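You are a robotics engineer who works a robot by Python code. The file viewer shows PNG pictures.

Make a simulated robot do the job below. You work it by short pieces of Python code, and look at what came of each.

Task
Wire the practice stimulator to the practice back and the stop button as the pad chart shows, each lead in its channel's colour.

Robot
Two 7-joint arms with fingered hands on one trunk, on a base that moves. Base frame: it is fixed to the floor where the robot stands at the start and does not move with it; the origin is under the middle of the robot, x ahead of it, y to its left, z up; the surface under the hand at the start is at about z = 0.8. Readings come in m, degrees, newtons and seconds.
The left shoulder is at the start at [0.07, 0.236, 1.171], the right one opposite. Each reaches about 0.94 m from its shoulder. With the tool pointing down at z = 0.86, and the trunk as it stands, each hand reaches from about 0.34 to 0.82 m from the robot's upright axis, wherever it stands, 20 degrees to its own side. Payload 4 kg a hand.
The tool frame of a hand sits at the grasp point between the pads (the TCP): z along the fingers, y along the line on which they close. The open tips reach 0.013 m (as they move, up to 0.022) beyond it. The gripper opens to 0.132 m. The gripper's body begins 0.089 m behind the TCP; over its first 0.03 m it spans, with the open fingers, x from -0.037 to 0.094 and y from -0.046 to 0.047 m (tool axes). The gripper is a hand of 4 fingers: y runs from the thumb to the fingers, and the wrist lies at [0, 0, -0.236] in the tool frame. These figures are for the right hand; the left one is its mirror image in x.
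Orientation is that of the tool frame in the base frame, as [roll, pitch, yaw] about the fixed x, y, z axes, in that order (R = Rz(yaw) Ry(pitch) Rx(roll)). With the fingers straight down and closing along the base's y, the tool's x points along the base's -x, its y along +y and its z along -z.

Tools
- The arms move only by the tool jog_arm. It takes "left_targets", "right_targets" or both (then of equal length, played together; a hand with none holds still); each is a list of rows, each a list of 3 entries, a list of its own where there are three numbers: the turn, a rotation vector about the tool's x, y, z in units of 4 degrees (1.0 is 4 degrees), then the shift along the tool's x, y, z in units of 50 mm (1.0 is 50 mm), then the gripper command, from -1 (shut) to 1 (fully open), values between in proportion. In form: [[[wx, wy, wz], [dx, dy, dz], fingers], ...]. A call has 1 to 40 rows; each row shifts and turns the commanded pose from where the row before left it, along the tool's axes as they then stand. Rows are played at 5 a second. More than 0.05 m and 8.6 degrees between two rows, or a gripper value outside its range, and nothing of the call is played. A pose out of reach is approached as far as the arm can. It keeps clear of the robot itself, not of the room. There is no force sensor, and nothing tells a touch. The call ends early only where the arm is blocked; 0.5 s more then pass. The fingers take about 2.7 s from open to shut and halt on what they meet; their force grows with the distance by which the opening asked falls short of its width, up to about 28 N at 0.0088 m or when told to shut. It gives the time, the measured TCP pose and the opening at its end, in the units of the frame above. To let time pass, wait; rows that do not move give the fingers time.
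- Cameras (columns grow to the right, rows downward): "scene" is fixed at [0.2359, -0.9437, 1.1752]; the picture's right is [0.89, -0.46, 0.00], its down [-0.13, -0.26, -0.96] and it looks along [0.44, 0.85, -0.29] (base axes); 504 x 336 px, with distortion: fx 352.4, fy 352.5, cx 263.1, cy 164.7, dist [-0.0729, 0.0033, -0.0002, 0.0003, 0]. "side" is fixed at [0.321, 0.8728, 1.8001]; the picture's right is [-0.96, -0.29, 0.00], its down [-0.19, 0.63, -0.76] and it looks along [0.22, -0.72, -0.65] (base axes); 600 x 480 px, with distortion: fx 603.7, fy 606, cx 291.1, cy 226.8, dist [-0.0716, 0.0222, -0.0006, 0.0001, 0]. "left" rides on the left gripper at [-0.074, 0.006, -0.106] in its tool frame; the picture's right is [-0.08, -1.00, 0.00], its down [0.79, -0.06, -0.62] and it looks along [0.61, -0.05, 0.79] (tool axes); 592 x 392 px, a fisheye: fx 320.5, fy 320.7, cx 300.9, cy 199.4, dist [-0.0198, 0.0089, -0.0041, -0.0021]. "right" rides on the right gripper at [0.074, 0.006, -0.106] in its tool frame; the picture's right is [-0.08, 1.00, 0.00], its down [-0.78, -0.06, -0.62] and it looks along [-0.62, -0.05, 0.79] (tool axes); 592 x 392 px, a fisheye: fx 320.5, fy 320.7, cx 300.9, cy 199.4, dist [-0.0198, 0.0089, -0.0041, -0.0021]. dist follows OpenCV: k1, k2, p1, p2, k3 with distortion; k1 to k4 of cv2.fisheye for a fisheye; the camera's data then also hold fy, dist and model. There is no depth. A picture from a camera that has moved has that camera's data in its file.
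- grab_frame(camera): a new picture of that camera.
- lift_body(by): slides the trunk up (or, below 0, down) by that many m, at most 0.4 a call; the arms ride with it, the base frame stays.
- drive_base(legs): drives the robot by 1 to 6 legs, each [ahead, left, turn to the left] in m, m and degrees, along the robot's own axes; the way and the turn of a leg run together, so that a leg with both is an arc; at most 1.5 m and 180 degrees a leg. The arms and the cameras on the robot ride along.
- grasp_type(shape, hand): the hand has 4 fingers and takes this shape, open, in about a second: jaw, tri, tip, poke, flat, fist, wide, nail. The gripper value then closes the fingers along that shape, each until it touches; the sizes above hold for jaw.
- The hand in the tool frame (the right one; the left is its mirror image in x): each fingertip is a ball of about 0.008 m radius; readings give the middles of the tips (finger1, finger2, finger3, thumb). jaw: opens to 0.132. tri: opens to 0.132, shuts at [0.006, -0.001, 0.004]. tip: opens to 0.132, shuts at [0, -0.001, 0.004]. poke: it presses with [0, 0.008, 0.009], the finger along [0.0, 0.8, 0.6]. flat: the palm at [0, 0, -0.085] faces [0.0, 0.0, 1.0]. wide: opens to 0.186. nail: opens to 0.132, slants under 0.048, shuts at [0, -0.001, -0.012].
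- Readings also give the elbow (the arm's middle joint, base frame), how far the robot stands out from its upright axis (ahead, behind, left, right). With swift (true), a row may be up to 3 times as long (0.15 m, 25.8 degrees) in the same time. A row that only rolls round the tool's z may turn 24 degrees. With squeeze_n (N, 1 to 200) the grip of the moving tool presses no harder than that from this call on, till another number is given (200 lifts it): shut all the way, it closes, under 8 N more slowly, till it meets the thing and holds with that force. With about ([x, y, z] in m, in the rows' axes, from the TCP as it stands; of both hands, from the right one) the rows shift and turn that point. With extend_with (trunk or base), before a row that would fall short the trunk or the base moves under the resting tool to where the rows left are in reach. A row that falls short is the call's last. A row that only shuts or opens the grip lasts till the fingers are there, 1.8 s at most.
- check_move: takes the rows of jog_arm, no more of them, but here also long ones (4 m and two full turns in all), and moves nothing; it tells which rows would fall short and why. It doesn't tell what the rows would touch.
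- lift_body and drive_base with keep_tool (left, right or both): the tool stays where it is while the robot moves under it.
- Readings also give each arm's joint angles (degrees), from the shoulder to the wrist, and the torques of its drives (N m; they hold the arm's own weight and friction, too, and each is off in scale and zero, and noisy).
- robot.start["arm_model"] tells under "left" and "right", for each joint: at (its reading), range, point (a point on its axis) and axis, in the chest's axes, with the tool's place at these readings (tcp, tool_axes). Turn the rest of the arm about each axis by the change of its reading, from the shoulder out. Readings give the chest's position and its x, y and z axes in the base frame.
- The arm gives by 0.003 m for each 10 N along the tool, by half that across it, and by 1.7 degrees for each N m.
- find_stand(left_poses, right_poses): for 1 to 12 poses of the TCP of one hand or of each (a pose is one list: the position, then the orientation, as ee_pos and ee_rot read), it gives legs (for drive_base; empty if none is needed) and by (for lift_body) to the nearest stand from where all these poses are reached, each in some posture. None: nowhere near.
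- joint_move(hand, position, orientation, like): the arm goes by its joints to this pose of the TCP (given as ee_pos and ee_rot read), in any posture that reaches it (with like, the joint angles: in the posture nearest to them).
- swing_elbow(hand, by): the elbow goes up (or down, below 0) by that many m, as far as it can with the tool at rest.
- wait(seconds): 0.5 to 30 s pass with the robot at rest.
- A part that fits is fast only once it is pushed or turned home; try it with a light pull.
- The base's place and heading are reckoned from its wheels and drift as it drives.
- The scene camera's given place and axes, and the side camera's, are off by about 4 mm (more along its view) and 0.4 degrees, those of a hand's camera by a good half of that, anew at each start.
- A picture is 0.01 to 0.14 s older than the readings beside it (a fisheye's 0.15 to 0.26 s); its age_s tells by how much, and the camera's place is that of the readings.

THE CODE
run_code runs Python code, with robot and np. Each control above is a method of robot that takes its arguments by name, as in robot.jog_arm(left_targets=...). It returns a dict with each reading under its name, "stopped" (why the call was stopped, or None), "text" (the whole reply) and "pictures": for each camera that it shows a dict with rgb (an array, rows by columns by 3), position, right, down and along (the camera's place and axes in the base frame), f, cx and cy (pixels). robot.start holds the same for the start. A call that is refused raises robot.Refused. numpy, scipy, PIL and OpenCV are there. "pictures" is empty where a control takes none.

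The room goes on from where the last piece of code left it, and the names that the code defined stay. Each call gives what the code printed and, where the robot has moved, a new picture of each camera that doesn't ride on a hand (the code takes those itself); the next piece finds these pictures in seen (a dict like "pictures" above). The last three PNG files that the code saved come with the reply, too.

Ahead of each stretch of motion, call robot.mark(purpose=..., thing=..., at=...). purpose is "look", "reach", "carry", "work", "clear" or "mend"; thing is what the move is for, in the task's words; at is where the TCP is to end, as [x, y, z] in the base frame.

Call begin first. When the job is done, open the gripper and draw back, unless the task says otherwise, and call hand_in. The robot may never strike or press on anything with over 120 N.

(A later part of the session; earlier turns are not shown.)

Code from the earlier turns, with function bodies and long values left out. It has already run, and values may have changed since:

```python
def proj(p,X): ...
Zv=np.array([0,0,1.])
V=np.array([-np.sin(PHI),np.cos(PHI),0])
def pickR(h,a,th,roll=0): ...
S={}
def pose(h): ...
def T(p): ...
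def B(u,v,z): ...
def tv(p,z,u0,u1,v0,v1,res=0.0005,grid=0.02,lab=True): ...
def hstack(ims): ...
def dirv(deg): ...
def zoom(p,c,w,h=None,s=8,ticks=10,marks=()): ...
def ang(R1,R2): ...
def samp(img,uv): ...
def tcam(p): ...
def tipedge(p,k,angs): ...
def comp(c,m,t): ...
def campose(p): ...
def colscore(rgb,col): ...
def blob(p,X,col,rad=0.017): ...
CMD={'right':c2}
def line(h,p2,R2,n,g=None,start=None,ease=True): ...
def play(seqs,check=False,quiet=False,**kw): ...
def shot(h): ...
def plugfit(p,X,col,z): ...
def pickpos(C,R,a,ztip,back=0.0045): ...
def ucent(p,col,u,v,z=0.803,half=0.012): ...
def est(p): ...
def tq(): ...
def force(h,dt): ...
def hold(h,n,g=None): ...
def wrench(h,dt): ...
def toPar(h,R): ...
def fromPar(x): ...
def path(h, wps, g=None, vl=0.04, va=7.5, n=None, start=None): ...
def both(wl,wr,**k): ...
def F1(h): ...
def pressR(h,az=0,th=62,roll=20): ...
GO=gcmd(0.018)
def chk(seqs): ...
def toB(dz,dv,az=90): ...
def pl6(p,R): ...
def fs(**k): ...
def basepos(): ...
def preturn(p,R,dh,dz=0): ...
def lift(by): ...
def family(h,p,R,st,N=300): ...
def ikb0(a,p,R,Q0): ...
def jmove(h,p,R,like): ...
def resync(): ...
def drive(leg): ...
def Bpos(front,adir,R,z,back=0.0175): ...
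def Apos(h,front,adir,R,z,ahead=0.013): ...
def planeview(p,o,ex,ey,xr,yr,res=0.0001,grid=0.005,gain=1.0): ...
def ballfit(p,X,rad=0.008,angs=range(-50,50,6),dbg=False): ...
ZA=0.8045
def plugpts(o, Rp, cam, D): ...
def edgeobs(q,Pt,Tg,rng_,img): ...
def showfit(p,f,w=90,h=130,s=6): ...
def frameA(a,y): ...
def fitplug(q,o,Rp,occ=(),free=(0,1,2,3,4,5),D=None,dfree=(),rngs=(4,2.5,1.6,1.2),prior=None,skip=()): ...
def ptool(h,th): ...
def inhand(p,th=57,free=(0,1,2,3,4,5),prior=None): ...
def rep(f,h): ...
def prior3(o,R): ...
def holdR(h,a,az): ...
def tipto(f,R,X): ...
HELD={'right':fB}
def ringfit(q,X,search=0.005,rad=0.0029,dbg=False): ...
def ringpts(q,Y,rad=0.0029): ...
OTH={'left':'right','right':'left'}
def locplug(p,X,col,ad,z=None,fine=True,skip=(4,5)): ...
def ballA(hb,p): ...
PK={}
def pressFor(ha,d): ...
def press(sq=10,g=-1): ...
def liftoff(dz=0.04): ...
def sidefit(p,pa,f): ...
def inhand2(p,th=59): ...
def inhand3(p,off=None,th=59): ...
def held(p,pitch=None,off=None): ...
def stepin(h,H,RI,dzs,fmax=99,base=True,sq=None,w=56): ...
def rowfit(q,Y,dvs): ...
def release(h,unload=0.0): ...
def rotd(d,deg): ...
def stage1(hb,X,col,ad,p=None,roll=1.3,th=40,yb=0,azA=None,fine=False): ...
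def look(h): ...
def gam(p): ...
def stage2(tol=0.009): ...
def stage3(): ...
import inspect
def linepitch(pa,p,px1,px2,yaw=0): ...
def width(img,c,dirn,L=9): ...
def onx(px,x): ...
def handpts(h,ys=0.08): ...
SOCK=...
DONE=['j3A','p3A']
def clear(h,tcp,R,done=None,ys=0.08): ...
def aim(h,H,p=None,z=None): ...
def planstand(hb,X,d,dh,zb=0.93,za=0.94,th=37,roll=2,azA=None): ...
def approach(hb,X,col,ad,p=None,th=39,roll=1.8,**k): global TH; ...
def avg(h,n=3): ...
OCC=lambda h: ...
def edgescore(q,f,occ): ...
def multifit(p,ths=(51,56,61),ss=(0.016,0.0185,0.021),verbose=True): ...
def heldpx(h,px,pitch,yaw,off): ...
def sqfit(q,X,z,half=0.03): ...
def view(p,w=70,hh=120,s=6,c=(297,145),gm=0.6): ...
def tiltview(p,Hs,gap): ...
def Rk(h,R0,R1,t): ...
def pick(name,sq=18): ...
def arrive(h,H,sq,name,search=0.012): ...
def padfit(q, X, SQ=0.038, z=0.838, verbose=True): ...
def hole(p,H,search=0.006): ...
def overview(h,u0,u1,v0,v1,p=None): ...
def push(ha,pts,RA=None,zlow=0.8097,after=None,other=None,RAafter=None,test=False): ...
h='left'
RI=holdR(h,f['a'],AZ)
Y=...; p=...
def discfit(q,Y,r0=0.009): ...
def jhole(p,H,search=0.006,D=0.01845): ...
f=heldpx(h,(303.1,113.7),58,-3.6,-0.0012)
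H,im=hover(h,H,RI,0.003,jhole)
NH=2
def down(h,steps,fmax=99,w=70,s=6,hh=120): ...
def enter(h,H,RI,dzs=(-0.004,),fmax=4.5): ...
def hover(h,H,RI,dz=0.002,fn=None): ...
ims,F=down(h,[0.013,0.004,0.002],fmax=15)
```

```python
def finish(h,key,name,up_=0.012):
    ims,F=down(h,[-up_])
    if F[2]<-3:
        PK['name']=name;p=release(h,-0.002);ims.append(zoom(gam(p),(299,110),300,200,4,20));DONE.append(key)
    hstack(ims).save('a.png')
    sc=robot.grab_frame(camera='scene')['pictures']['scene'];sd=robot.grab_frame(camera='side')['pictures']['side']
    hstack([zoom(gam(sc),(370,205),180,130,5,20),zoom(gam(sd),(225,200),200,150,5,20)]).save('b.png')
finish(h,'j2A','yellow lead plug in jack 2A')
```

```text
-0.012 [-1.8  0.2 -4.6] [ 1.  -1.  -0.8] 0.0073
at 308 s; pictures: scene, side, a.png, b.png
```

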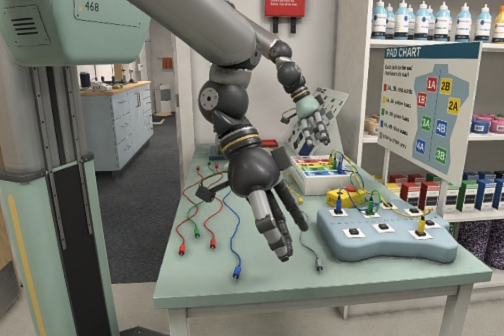

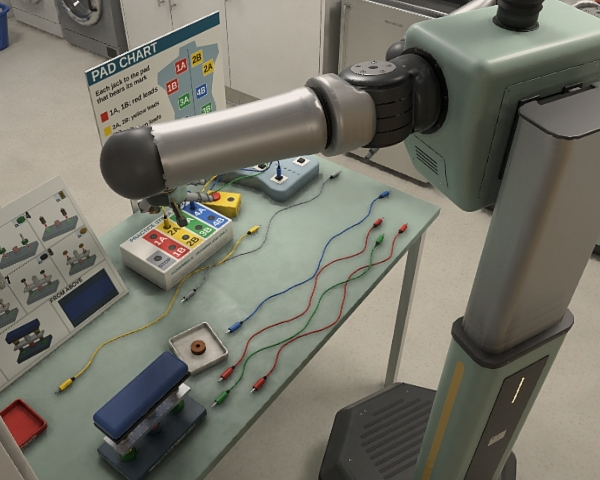

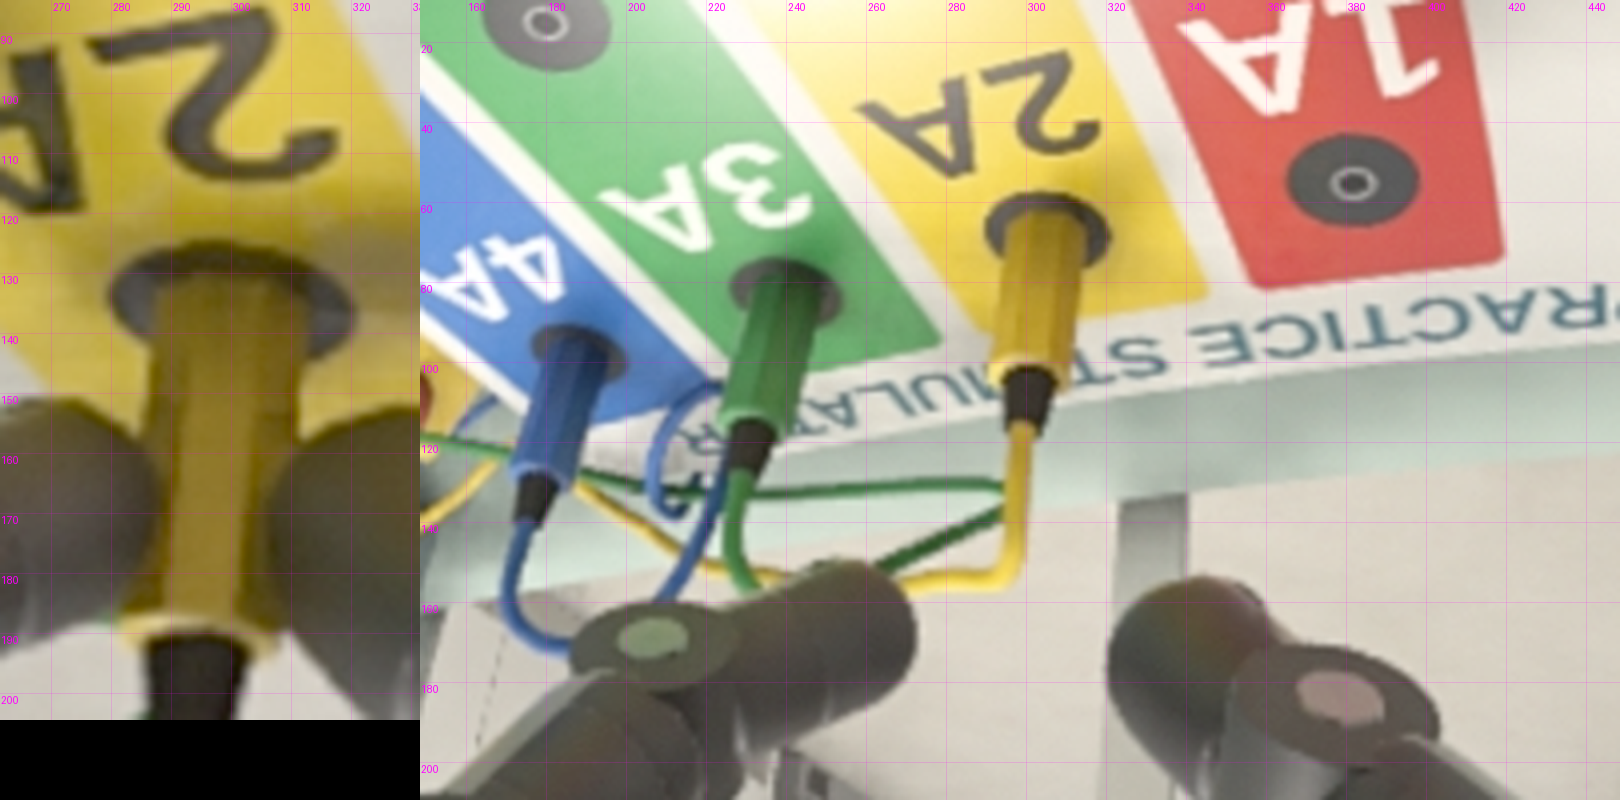

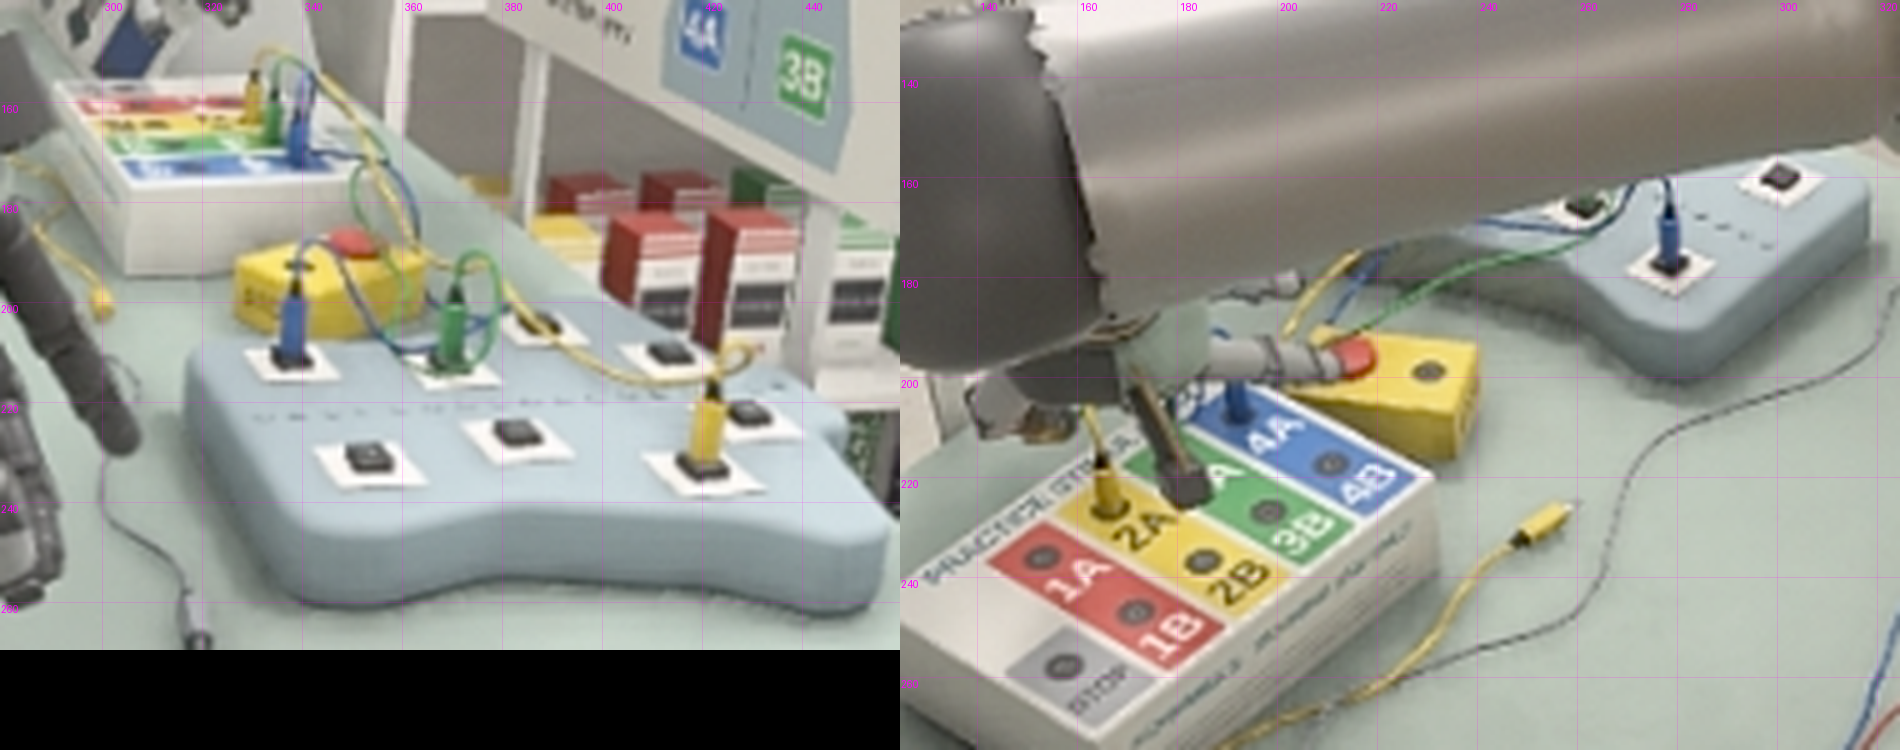

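```python
sd=robot.grab_frame(camera='side')['pictures']['side'];tv(sd,0.803,0.42,0.85,-0.32,0.72,0.0007,0.05).save('a.png')
def testpick(hb,X,d,azA=None,via=None):
    ha=OTH[hb];fr=X+d*0.0134;RB=pickR(hb,d,39,1.8);RA=pressFor(ha,d) if azA is None else pressR(ha,azA)
    wb=[(Bpos(fr,d,RB,z,0.018),RB) for z in(0.90,0.811)];wa=[(Apos(ha,fr,d,RA,z),RA) for z in(0.90,0.811)]
    sq={hb:path(hb,wb,vl=0.045),ha:path(ha,wa,vl=0.045)};return chk(sq)
for nm,X in[('r1R',B(0.52,-0.132,ZA)),('g2R',B(0.483,-0.078,ZA)),('r2R',B(0.457,-0.15,ZA)),('b2R',B(0.563,-0.25,ZA))]:
    print(nm,testpick('left',X,dirv(-90)))
print(S['chest position'] if 'chest position' in S else [k for k in S])
```

```text
r1R every row is in reach
g2R every row is in reach
r2R every row is in reach
b2R every row is in reach
[0.2098, -0.0292, 1.3597]
at 308 s; pictures: scene, side, a.png
```

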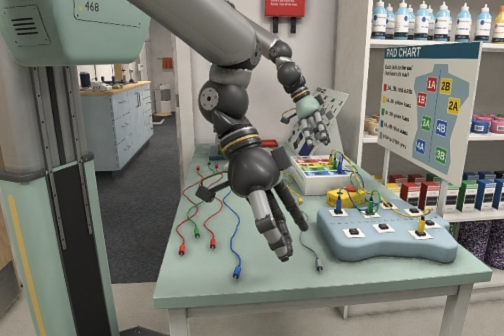

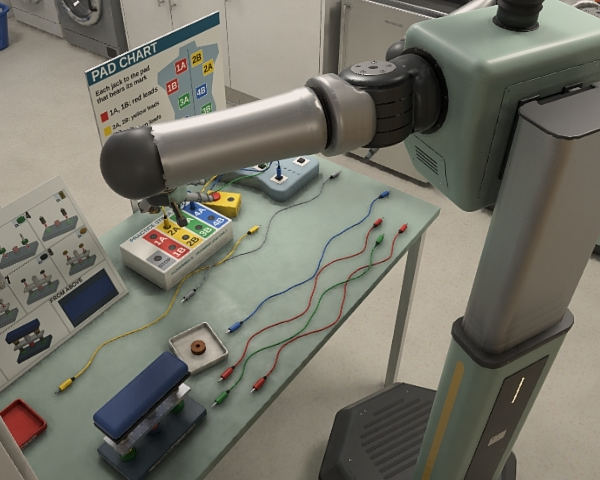

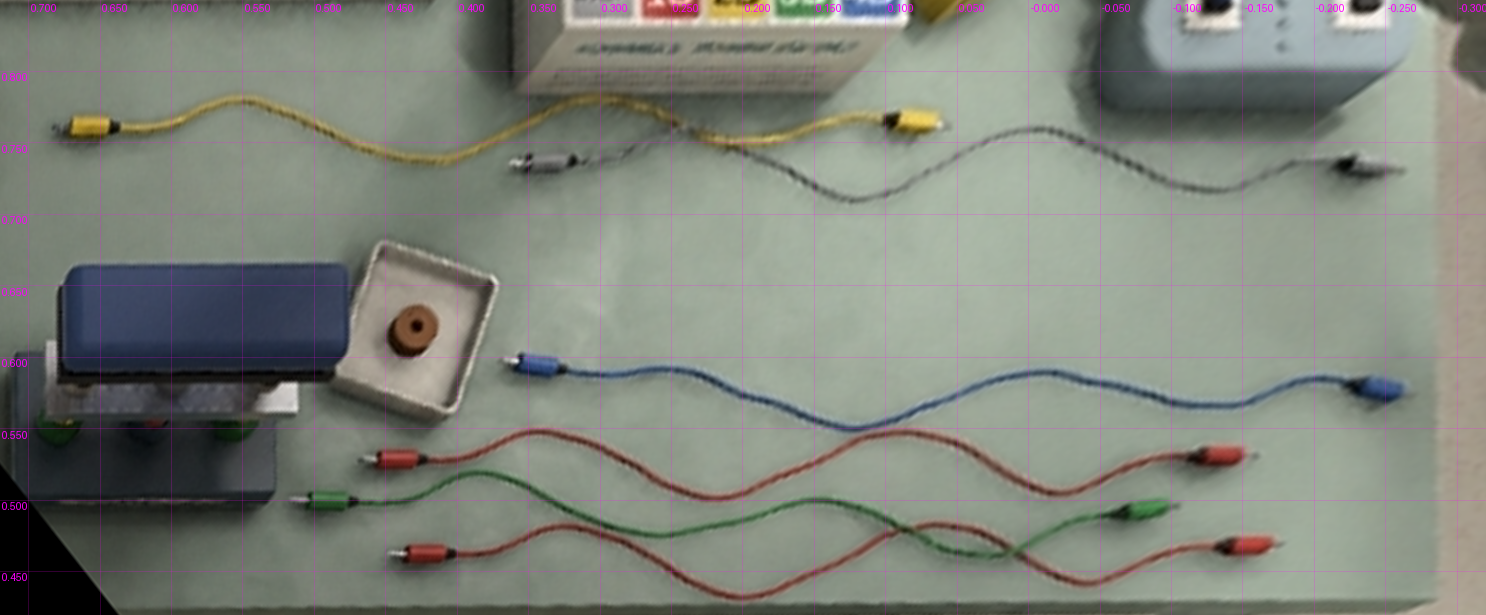

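```python
def gopick(hb,X,d,col,name,via=(),zb=0.885,za=0.90,azA=None,viaA=()):
    ha=OTH[hb];fr=X+d*0.0134;RB=pickR(hb,d,39,1.8);RA=pressFor(ha,d) if azA is None else pressR(ha,azA);R0=CMD[hb][1]
    wb=[(w,Rk(hb,R0,RB,t)) for w,t in via]+[(Bpos(fr,d,RB,zb,0.018),RB)];wa=[(w,Rk(ha,CMD[ha][1],RA,t)) for w,t in viaA]+[(Apos(ha,fr+d*0.01,d,RA,za),RA)]
    w={hb:wb,ha:wa};sq=both(w['left'],w['right'],g=GO,vl=0.045);t=chk(sq);print(len(sq[hb]),t)
    if not t.startswith('every'): return None
    robot.mark(purpose='reach',thing=name,at=(X+[0,0,0.01]).round(3).tolist())
    r=play({k:v+v[-1:] for k,v in sq.items()});t=T(X);p=overview(hb,t[0]-0.10,t[0]+0.16,t[1]-0.12,t[1]+0.12)
    C,d2,f=locplug(p,X,col,d,fine=False);return p,C,d2
p,C,d2=gopick('left',B(0.521,-0.134,ZA),dirv(-90),'r','red lead, right plug',via=[(B(0.76,0.2,0.98),0.15)])
```

```text
20 left hand would fall short: row 9, 10 (row 9: joint 4 at its end (1 is at the shoulder); short by 0.021 m and 5.0 degrees; another posture of the arm reaches the last pose; with extend_with the robot looks for a place from which the rows are in reach)
Traceback (most recent call last):
  File "code143", line 9, in <module>
    p,C,d2=gopick('left',B(0.521,-0.134,ZA),dirv(-90),'r','red lead, right plug',via=[(B(0.76,0.2,0.98),0.15)])
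    ^^^^^^
TypeError: cannot unpack non-iterable NoneType object
at 308 s; pictures: scene, side
```

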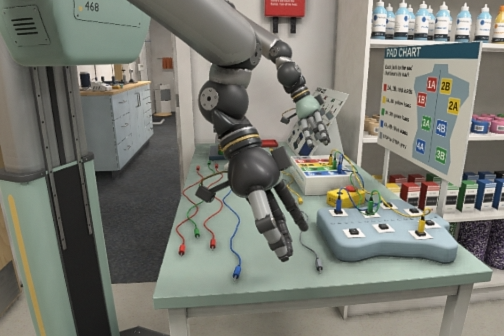

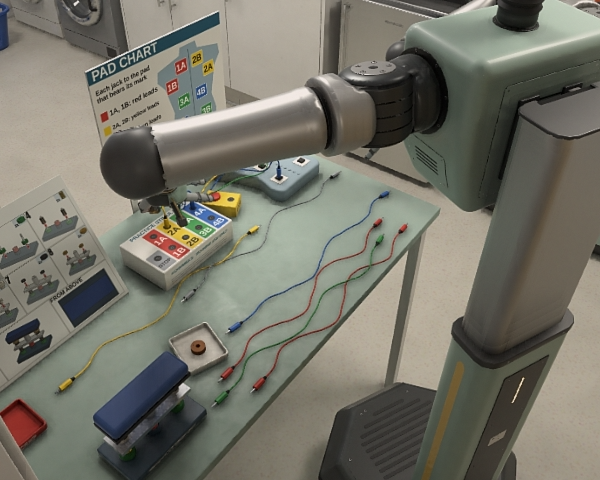

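```python
res=gopick('left',B(0.521,-0.134,ZA),dirv(-90),'r','red lead, right plug',via=[(B(0.79,0.17,0.96),0.15),(B(0.66,0.0,0.925),0.55)])
if res: p,C,d2=res
```

```text
19 every row is in reach
left err mm [0.5 1.9 0.2] deg [-0.09 -0.26  0.72] w 0.0196 q [  56.   43. -106.  125.  -17.  -41.  155.]
right err mm [1.2 1.1 0.4] deg [-0.2  -0.02  0.01] w 0.0183 q [  95.   14. -131.  128.  -74.  -49.   88.]
 plug [ 0.5166 -0.1355  0.8045] dir -90.3 size [11.  26.6] rms None
at 313 s; pictures: scene, side, a.png
```

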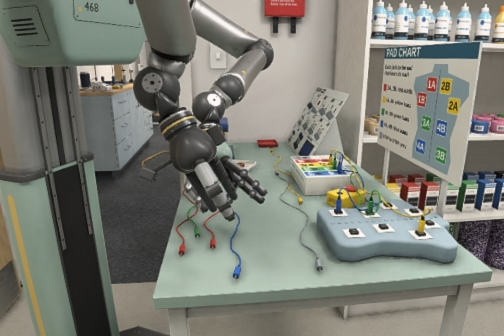

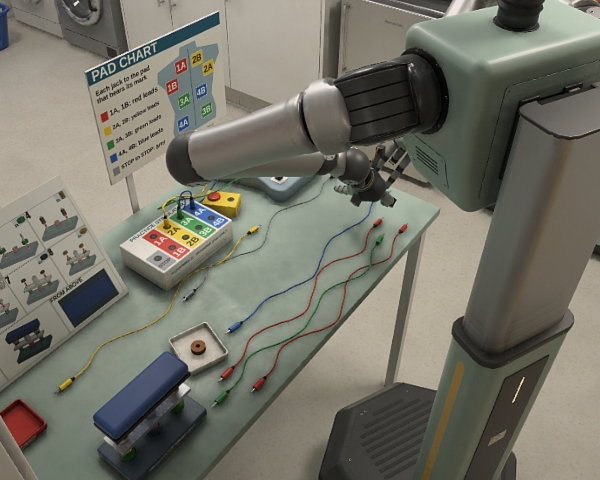

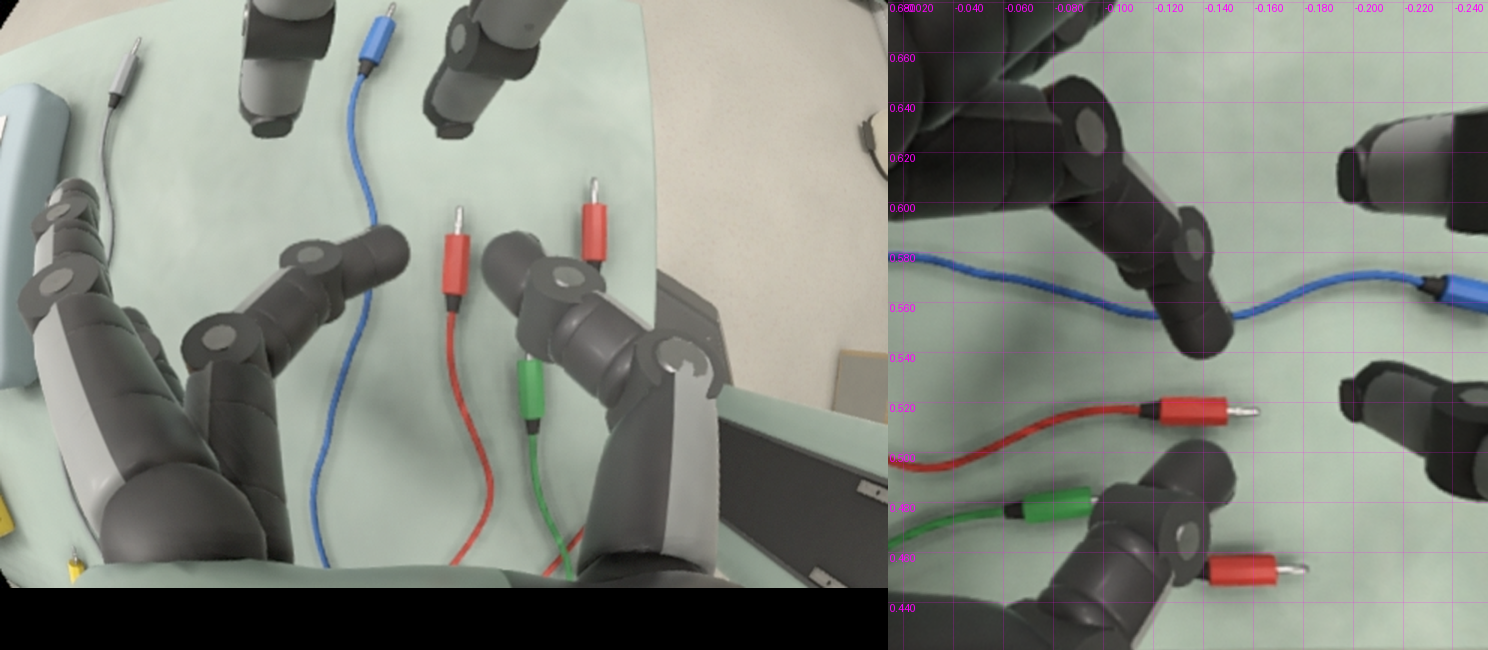

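```python
BK=0.019
for nm in('stage1','stage2','stage3'):
    src=inspect.getsource(globals()[nm]).replace('0.018)','BK)')
    if nm=='stage2': src=src.replace("r=play({hb:line(hb,b+[0,0,0.014],RB,1)+line(hb,b,RB,3,start=(b+[0,0,0.014],RB)),","r=play({hb:line(hb,b+[0,0,0.014],RB,1)+line(hb,b,RB,3,start=(b+[0,0,0.014],RB))+[(b,RB,GO)],")
    globals()['SRC_'+nm]=src;exec(src,globals())
print(approach('left',C,'r',d2,p))
```

```text
plug [ 0.5166 -0.1355  0.8045] dir -90.3 size [11.1 26.5] rms None
 plug [ 0.5156 -0.1361  0.8045] dir -90.8 size [11.3 27.1] rms 0.41
 ball off mm [-0.8  0.1]
 F [-0.3  1.2  5.9] dz [np.float64(0.6), np.float64(1.6)]
 plug [ 0.517  -0.1357  0.8045] dir -90.7 size [11.7 27.2] rms 0.28
 ball off mm [0.5 1.1]
 corr B [1.4 0.4 0. ] A [ 0.1 -0.7 -0. ]
True
at 316 s; pictures: scene, side, a.png
```

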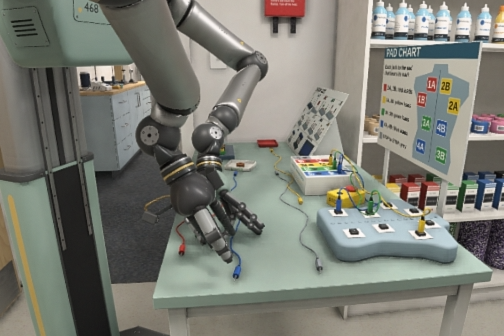

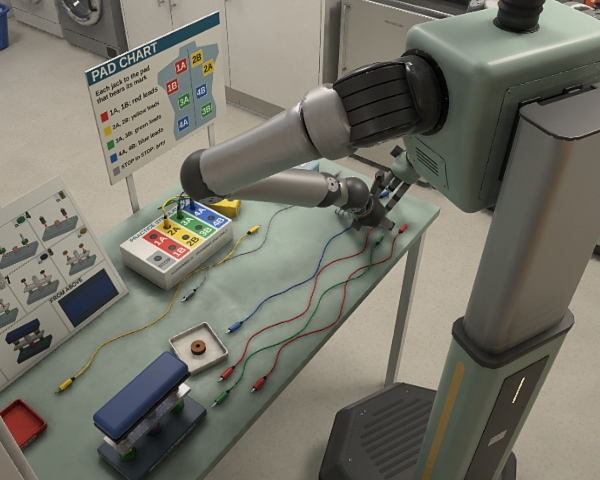

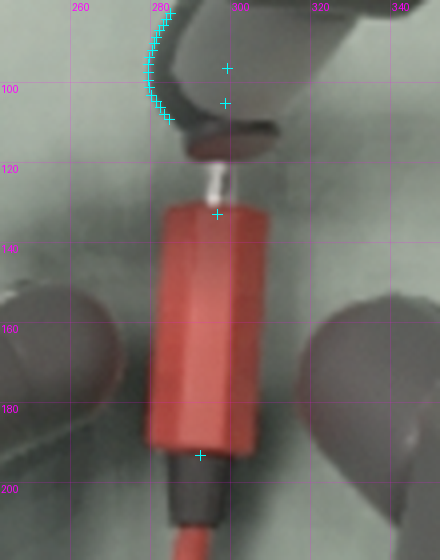

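```python
pick('red lead plug')
```

```text
right err mm [2.1 0.2 1.6] deg [-0.21 -0.1  -0.19] w 0.0183 q [  78.   19. -128.  116.  -66.  -61.   69.]
left err mm [-0.9 -0.9  0.5] deg [-0.1  -0.63  0.2 ] w 0.0083 q [  49.   39. -109.  114.   -5.  -36.  145.]
[[-0.0239, 0.0963, -0.0067], [0.0009, 0.0095, 0.0054], [0.0232, 0.094, -0.0045], [0.0001, -0.0134, 0.0034]]
 s 19.3 off -2.2
pitch 54.1 yaw 0.7 pinch in plug frame mm [-20.5   0.5   3. ] tip [-17.8  -0.   34.3] rms 0.29 sd [0.6 0.1 1.  1.2 1.3 0.2]
right err mm [ 1.3  1.1 -0.3] deg [0.07 0.03 0.14] w 0.0183 q [  91.   13. -130.  126.  -77.  -51.   90.]
left err mm [ 1.4 -0.  -1.8] deg [-0.47 -0.34  0.37] w 0.007 q [  52.   41. -108.  120.  -10.  -39.  149.]
[[-0.023, 0.0775, 0.0033], [0.0002, 0.0114, 0.0048], [0.0235, 0.0776, 0.0041], [0.0001, -0.0134, 0.0034]]
pitch 55.8 yaw -1.6 pinch in plug frame mm [-19.7   0.1   1.2] tip [-17.9  -1.   33.1] rms 0.31 sd [0.5 0.1 0.8 0.8 0.8 0.2]
pitch 57.6 yaw -1.8 pinch in plug frame mm [-18.9  -0.1   3. ] tip [-15.1  -1.2  33.9] rms 0.25 sd [0.1 0.2 1.6 0.8]
tipc [-0.0164 -0.001   0.0325]
0.823 pitch 55.5 yaw -1.6 pinch in plug frame mm [-19.7   0.    1.3] tip [-18.  -1.  33.] rms 0.26 sd [0.4 0.1 0.6 0.8 0.7 0.2]
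0.823 pitch 55.6 yaw -1.6 pinch in plug frame mm [-19.8   0.1   1.3] tip [-18.   -1.   33.1] rms 0.3 sd [0.5 0.1 0.7 0.8 0.7 0.2]
0.823 pitch 55.7 yaw -1.6 pinch in plug frame mm [-19.8   0.1   1.3] tip [-17.9  -1.   33.1] rms 0.3 sd [0.5 0.1 0.7 0.8 0.7 0.2]
0.823 pitch 55.4 yaw -1.6 pinch in plug frame mm [-19.8   0.1   1.4] tip [-18.   -1.   33.1] rms 0.28 sd [0.4 0.1 0.6 0.8 0.8 0.2]
at 320 s; pictures: scene, side, a.png, b.png
```

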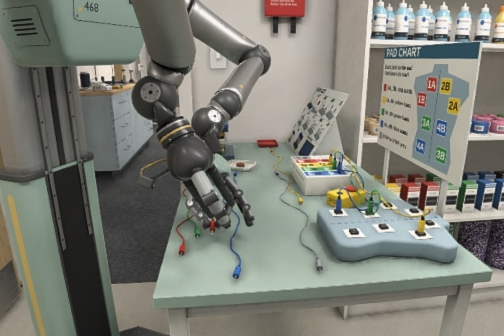

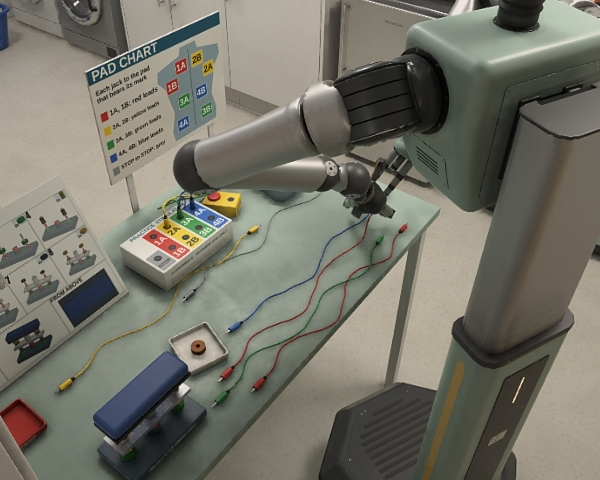

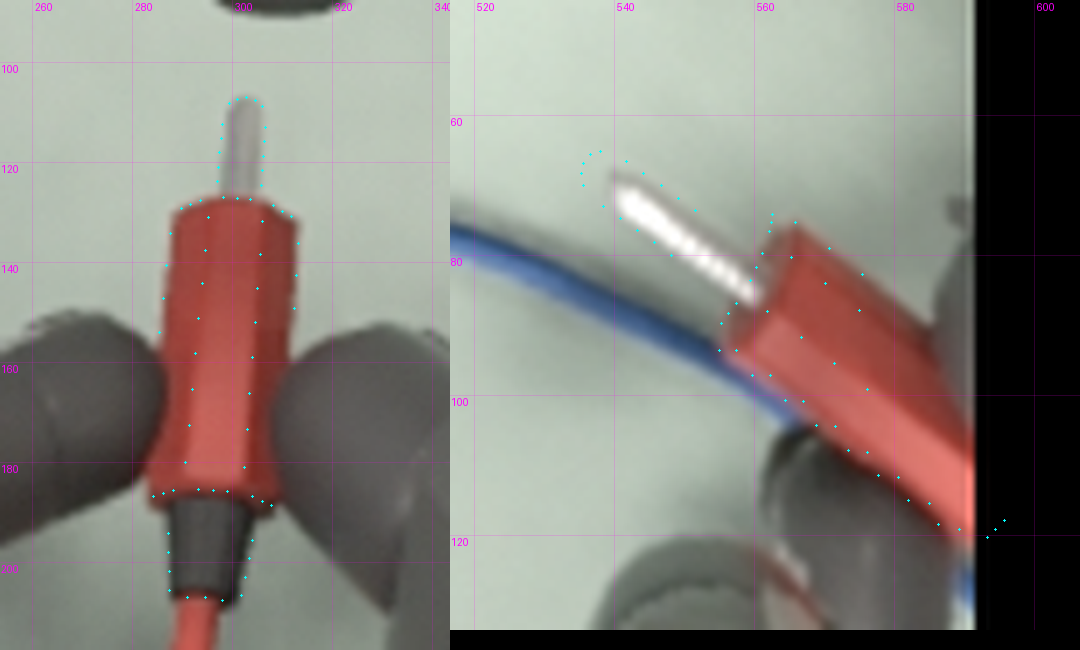

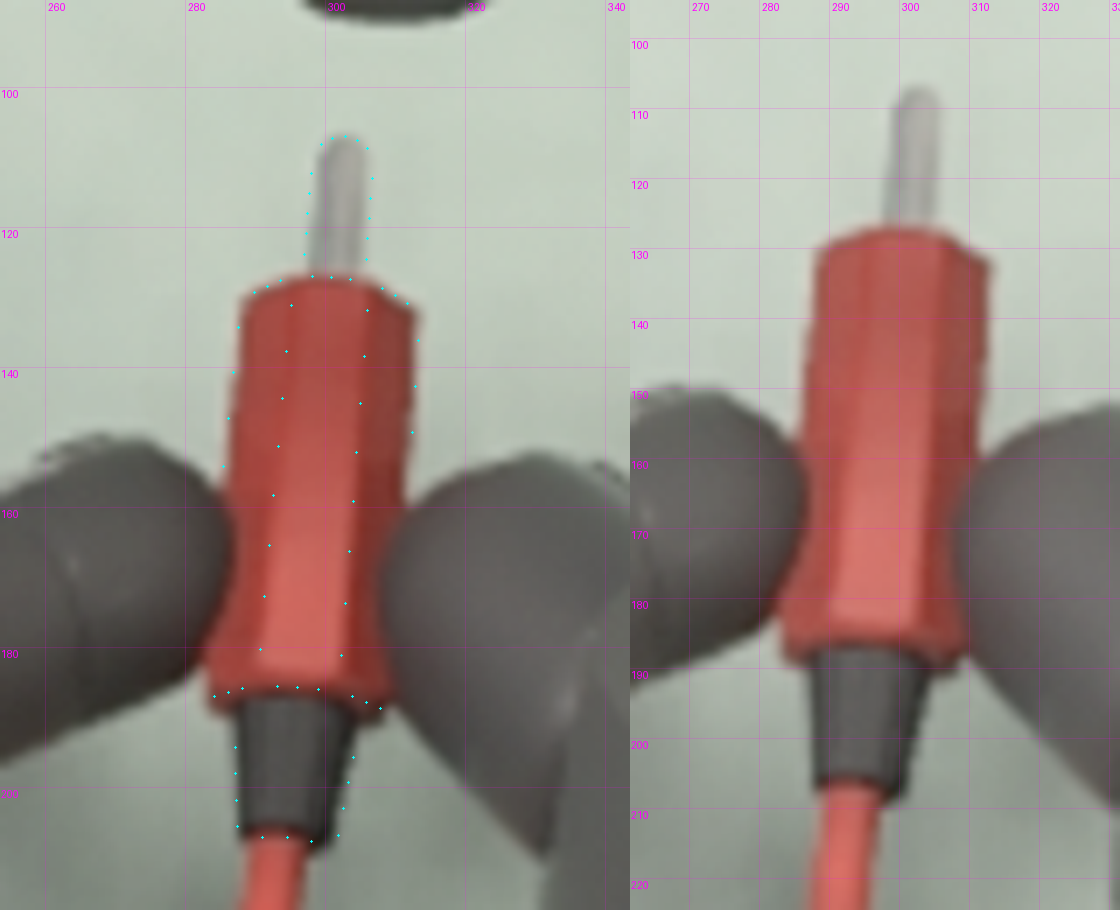

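```python
h='left';f=heldpx(h,(302.5,110.8),57.5,-1.6,-0.0012);HELD[h]=f
pl,Rl=CMD['left'];pr,Rr=CMD['right']
sq=both([(pl+B(0.003,-0.152,0.0),Rl)],[(pr+B(0.02,-0.17,0.02),Rr)],vl=0.03);t=chk(sq);print(len(sq[h]),t)
if t.startswith('every'):
    robot.mark(purpose='carry',thing='red lead, drawn clear of the tray',at=sq['left'][-1][0].round(3).tolist())
    r=play(sq);sd=robot.grab_frame(camera='side')['pictures']['side'];tv(sd,0.803,0.42,0.85,-0.32,0.72,0.0007,0.05).save('a.png')
```

```text
tipc [-16.5  -1.   32.7]
8 every row is in reach
left err mm [ 1.3  1.5 -2.8] deg [-0.47 -0.24  0.37] w 0.007 q [ 46.  19. -89.  99. -28. -40. 153.]
right err mm [ 1.5 -1.2 -0. ] deg [-0.03  0.03  0.14] w 0.0183 q [  91.   55. -122.  121.  -46.  -46.   24.]
at 323 s; pictures: scene, side, a.png
```

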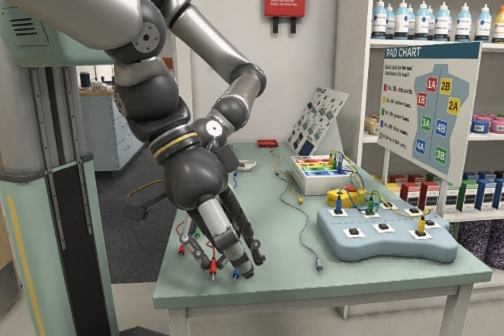

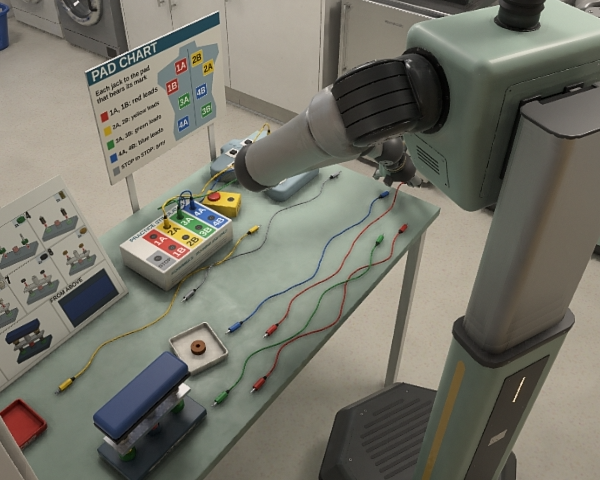

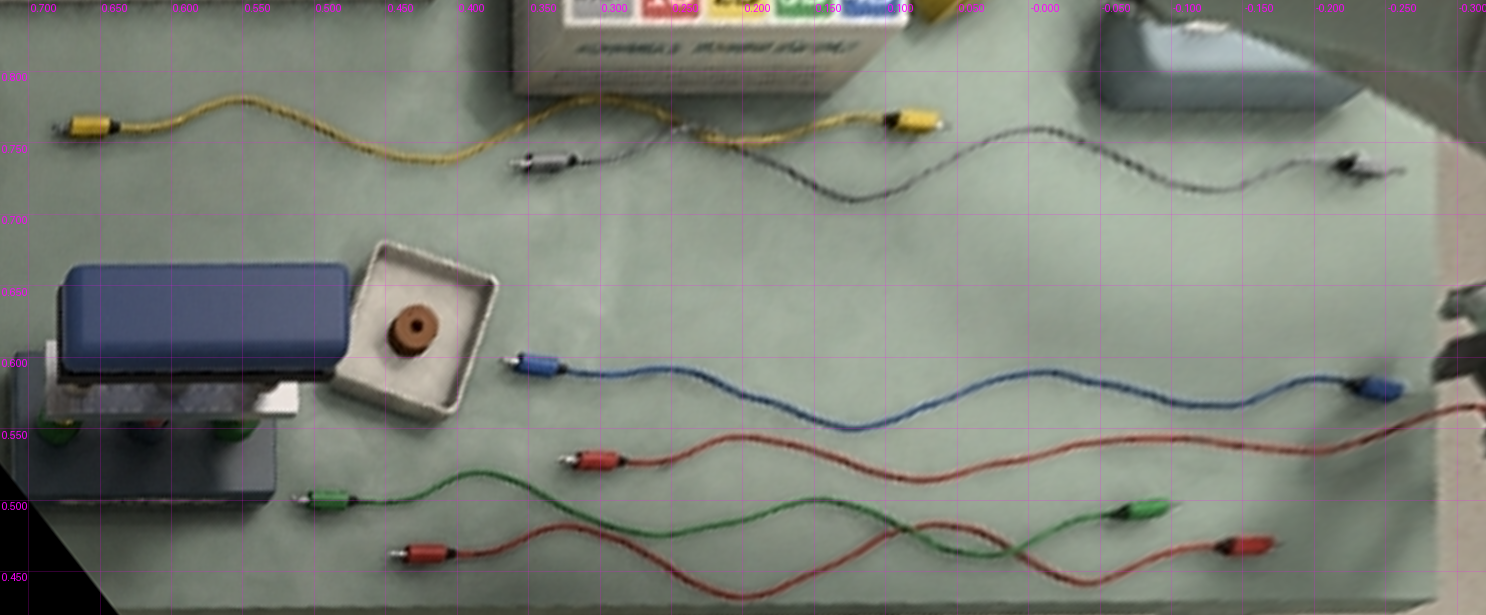

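```python
H=B(*SOCK['j1A']);RI=holdR(h,f['a'],-27);print(clear(h,tipto(f,RI,H-[0,0,0.014]),RI));p0,R0=CMD[h];tg=tipto(f,RI,H+[0,0,0.03])
wps=[(B(0.59,-0.16,0.92),Rk(h,R0,RI,0.12)),(B(0.73,0.03,0.96),Rk(h,R0,RI,0.5)),(B(0.85,0.20,0.985),Rk(h,R0,RI,0.92)),(tg+B(0.012,-0.008,0.035),RI),(tg,RI)]
sq={h:path(h,wps,vl=0.045)};t=chk(sq);print(len(sq[h]),t,max(np.linalg.norm(s[0]+[0,0,0.012]-B(0.517,0.28,0.803)) for s in sq[h][5:]))
if t.startswith('every'): p,Y=arrive(h,H,sq,'red lead plug to jack 1A')
```

```text
thumb 11(top) | f2 12(top) | spare_lo 3(top) | spare_hi 11(j3A) | cam 52(top)
22 every row is in reach 0.4198359436972792
left err mm [1.4 0.8 1.2] deg [-0.06  0.52 -0.05] w 0.0071 q [ 58.  88. -89. 104. -26. -12.   7.]
ring [0.8828 0.2799 0.8575] 0.87
at 329 s; pictures: scene, side, a.png, b.png
```

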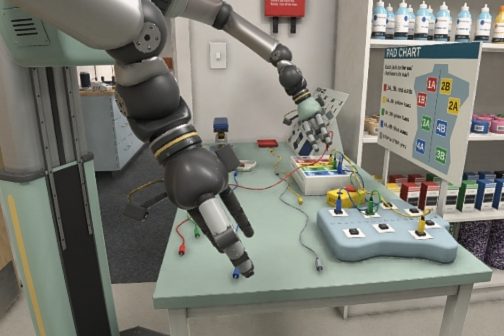

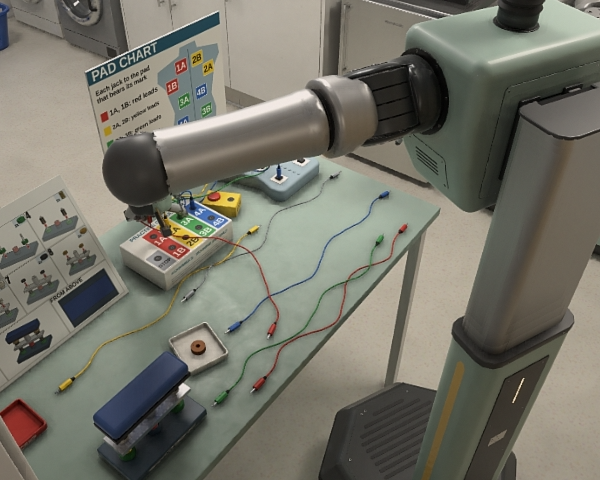

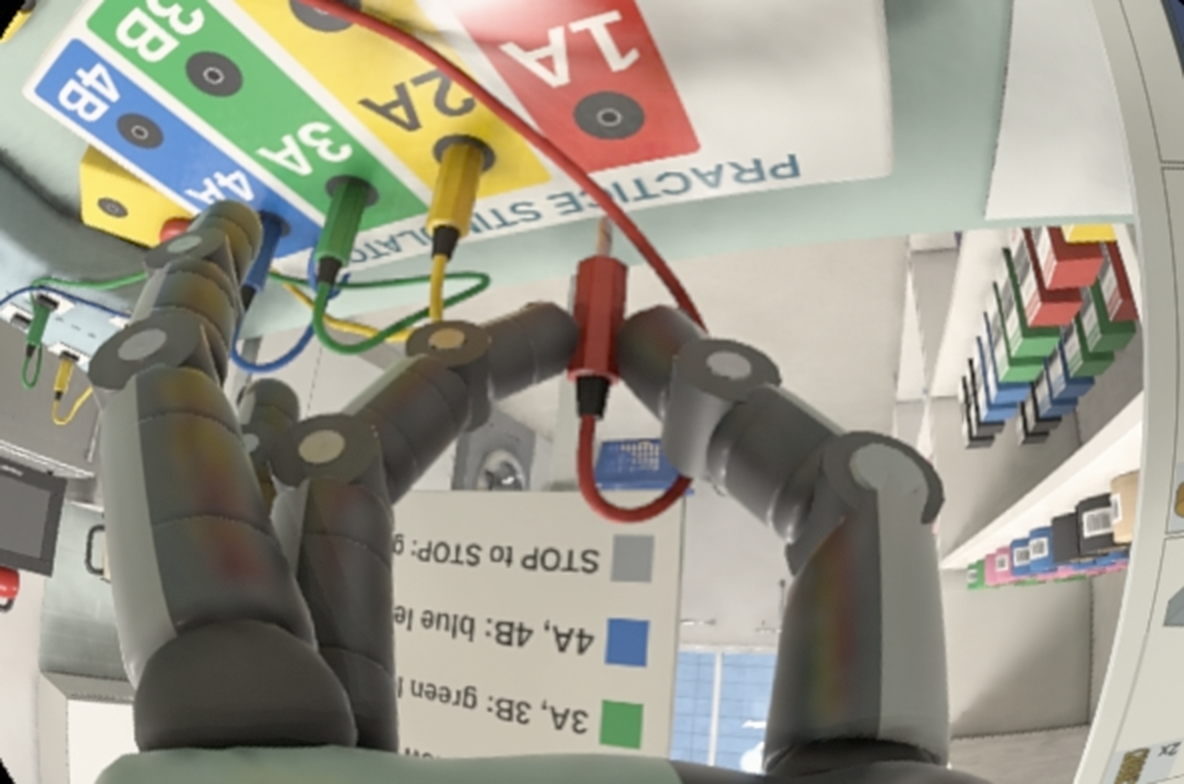

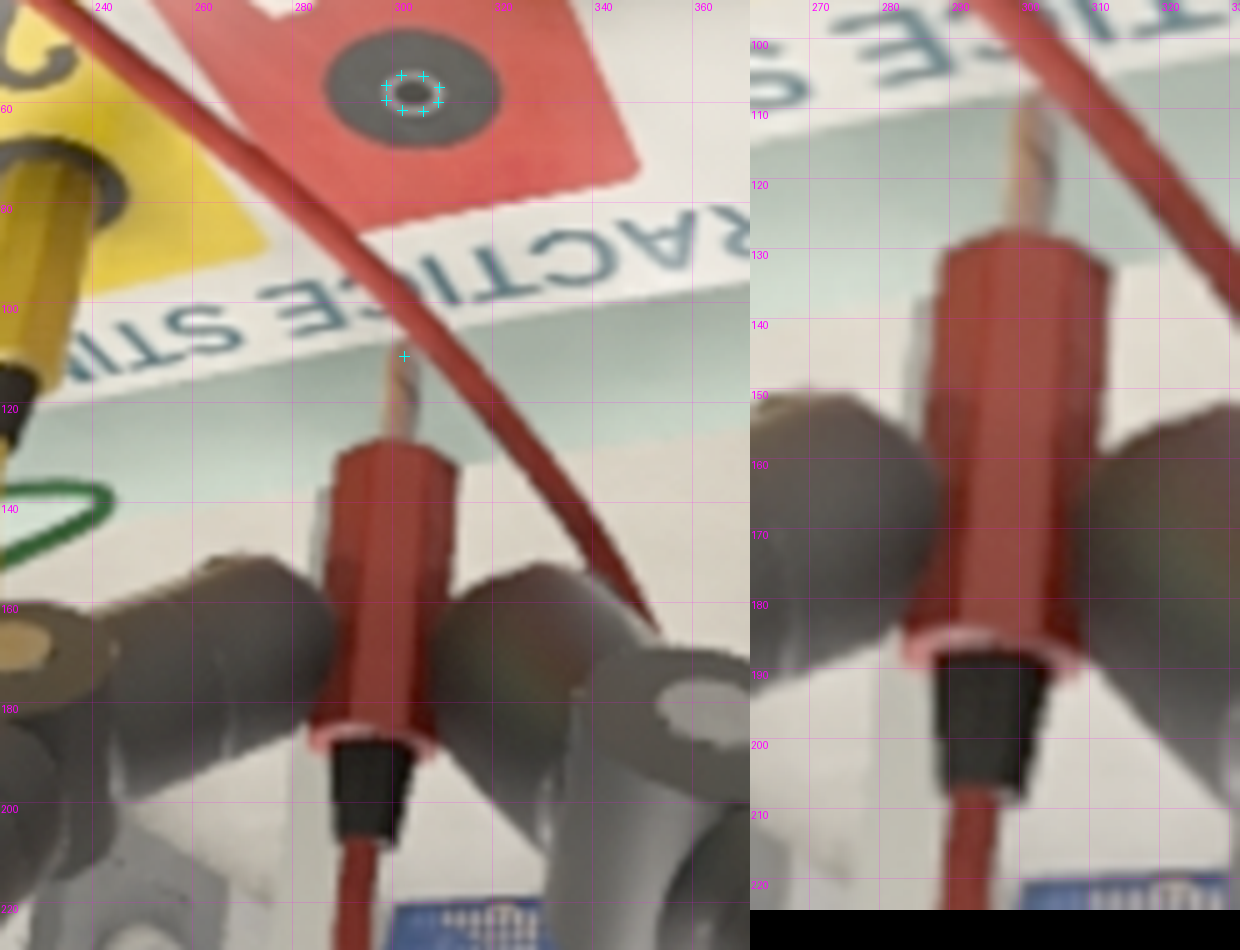

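```python
f=heldpx(h,(302.3,111.3),57.5,-1.8,-0.0012);HELD[h]=f
H=jhole(p,Y);robot.mark(purpose='work',thing='red lead plug into jack 1A',at=tipto(f,RI,H+[0,0,-0.014]).round(3).tolist())
H,im=hover(h,H,RI,0.003,jhole);p=avg(h)
sd=robot.grab_frame(camera='side')['pictures']['side']
hstack([im,zoom(gam(p),(290,130),260,260,3,20)]).save('a.png');zoom(gam(sd),(175,228),90,60,12,10).save('b.png')
```

```text
tipc [-16.4  -1.   32.4]
 ring [0.8828 0.2799 0.8575] 0.87 k [1.011] -> [0.884  0.2793 0.8562]
 ring [0.8848 0.2795 0.8562] 0.76 k [0.981] -> [0.8827 0.2805 0.8579]
 tip [0.884  0.2793 0.8592] hole-tip mm [-1.3  1.2 -1.3] err [ 2.1 -0.2  0.6]
at 331 s; pictures: scene, side, a.png, b.png
```

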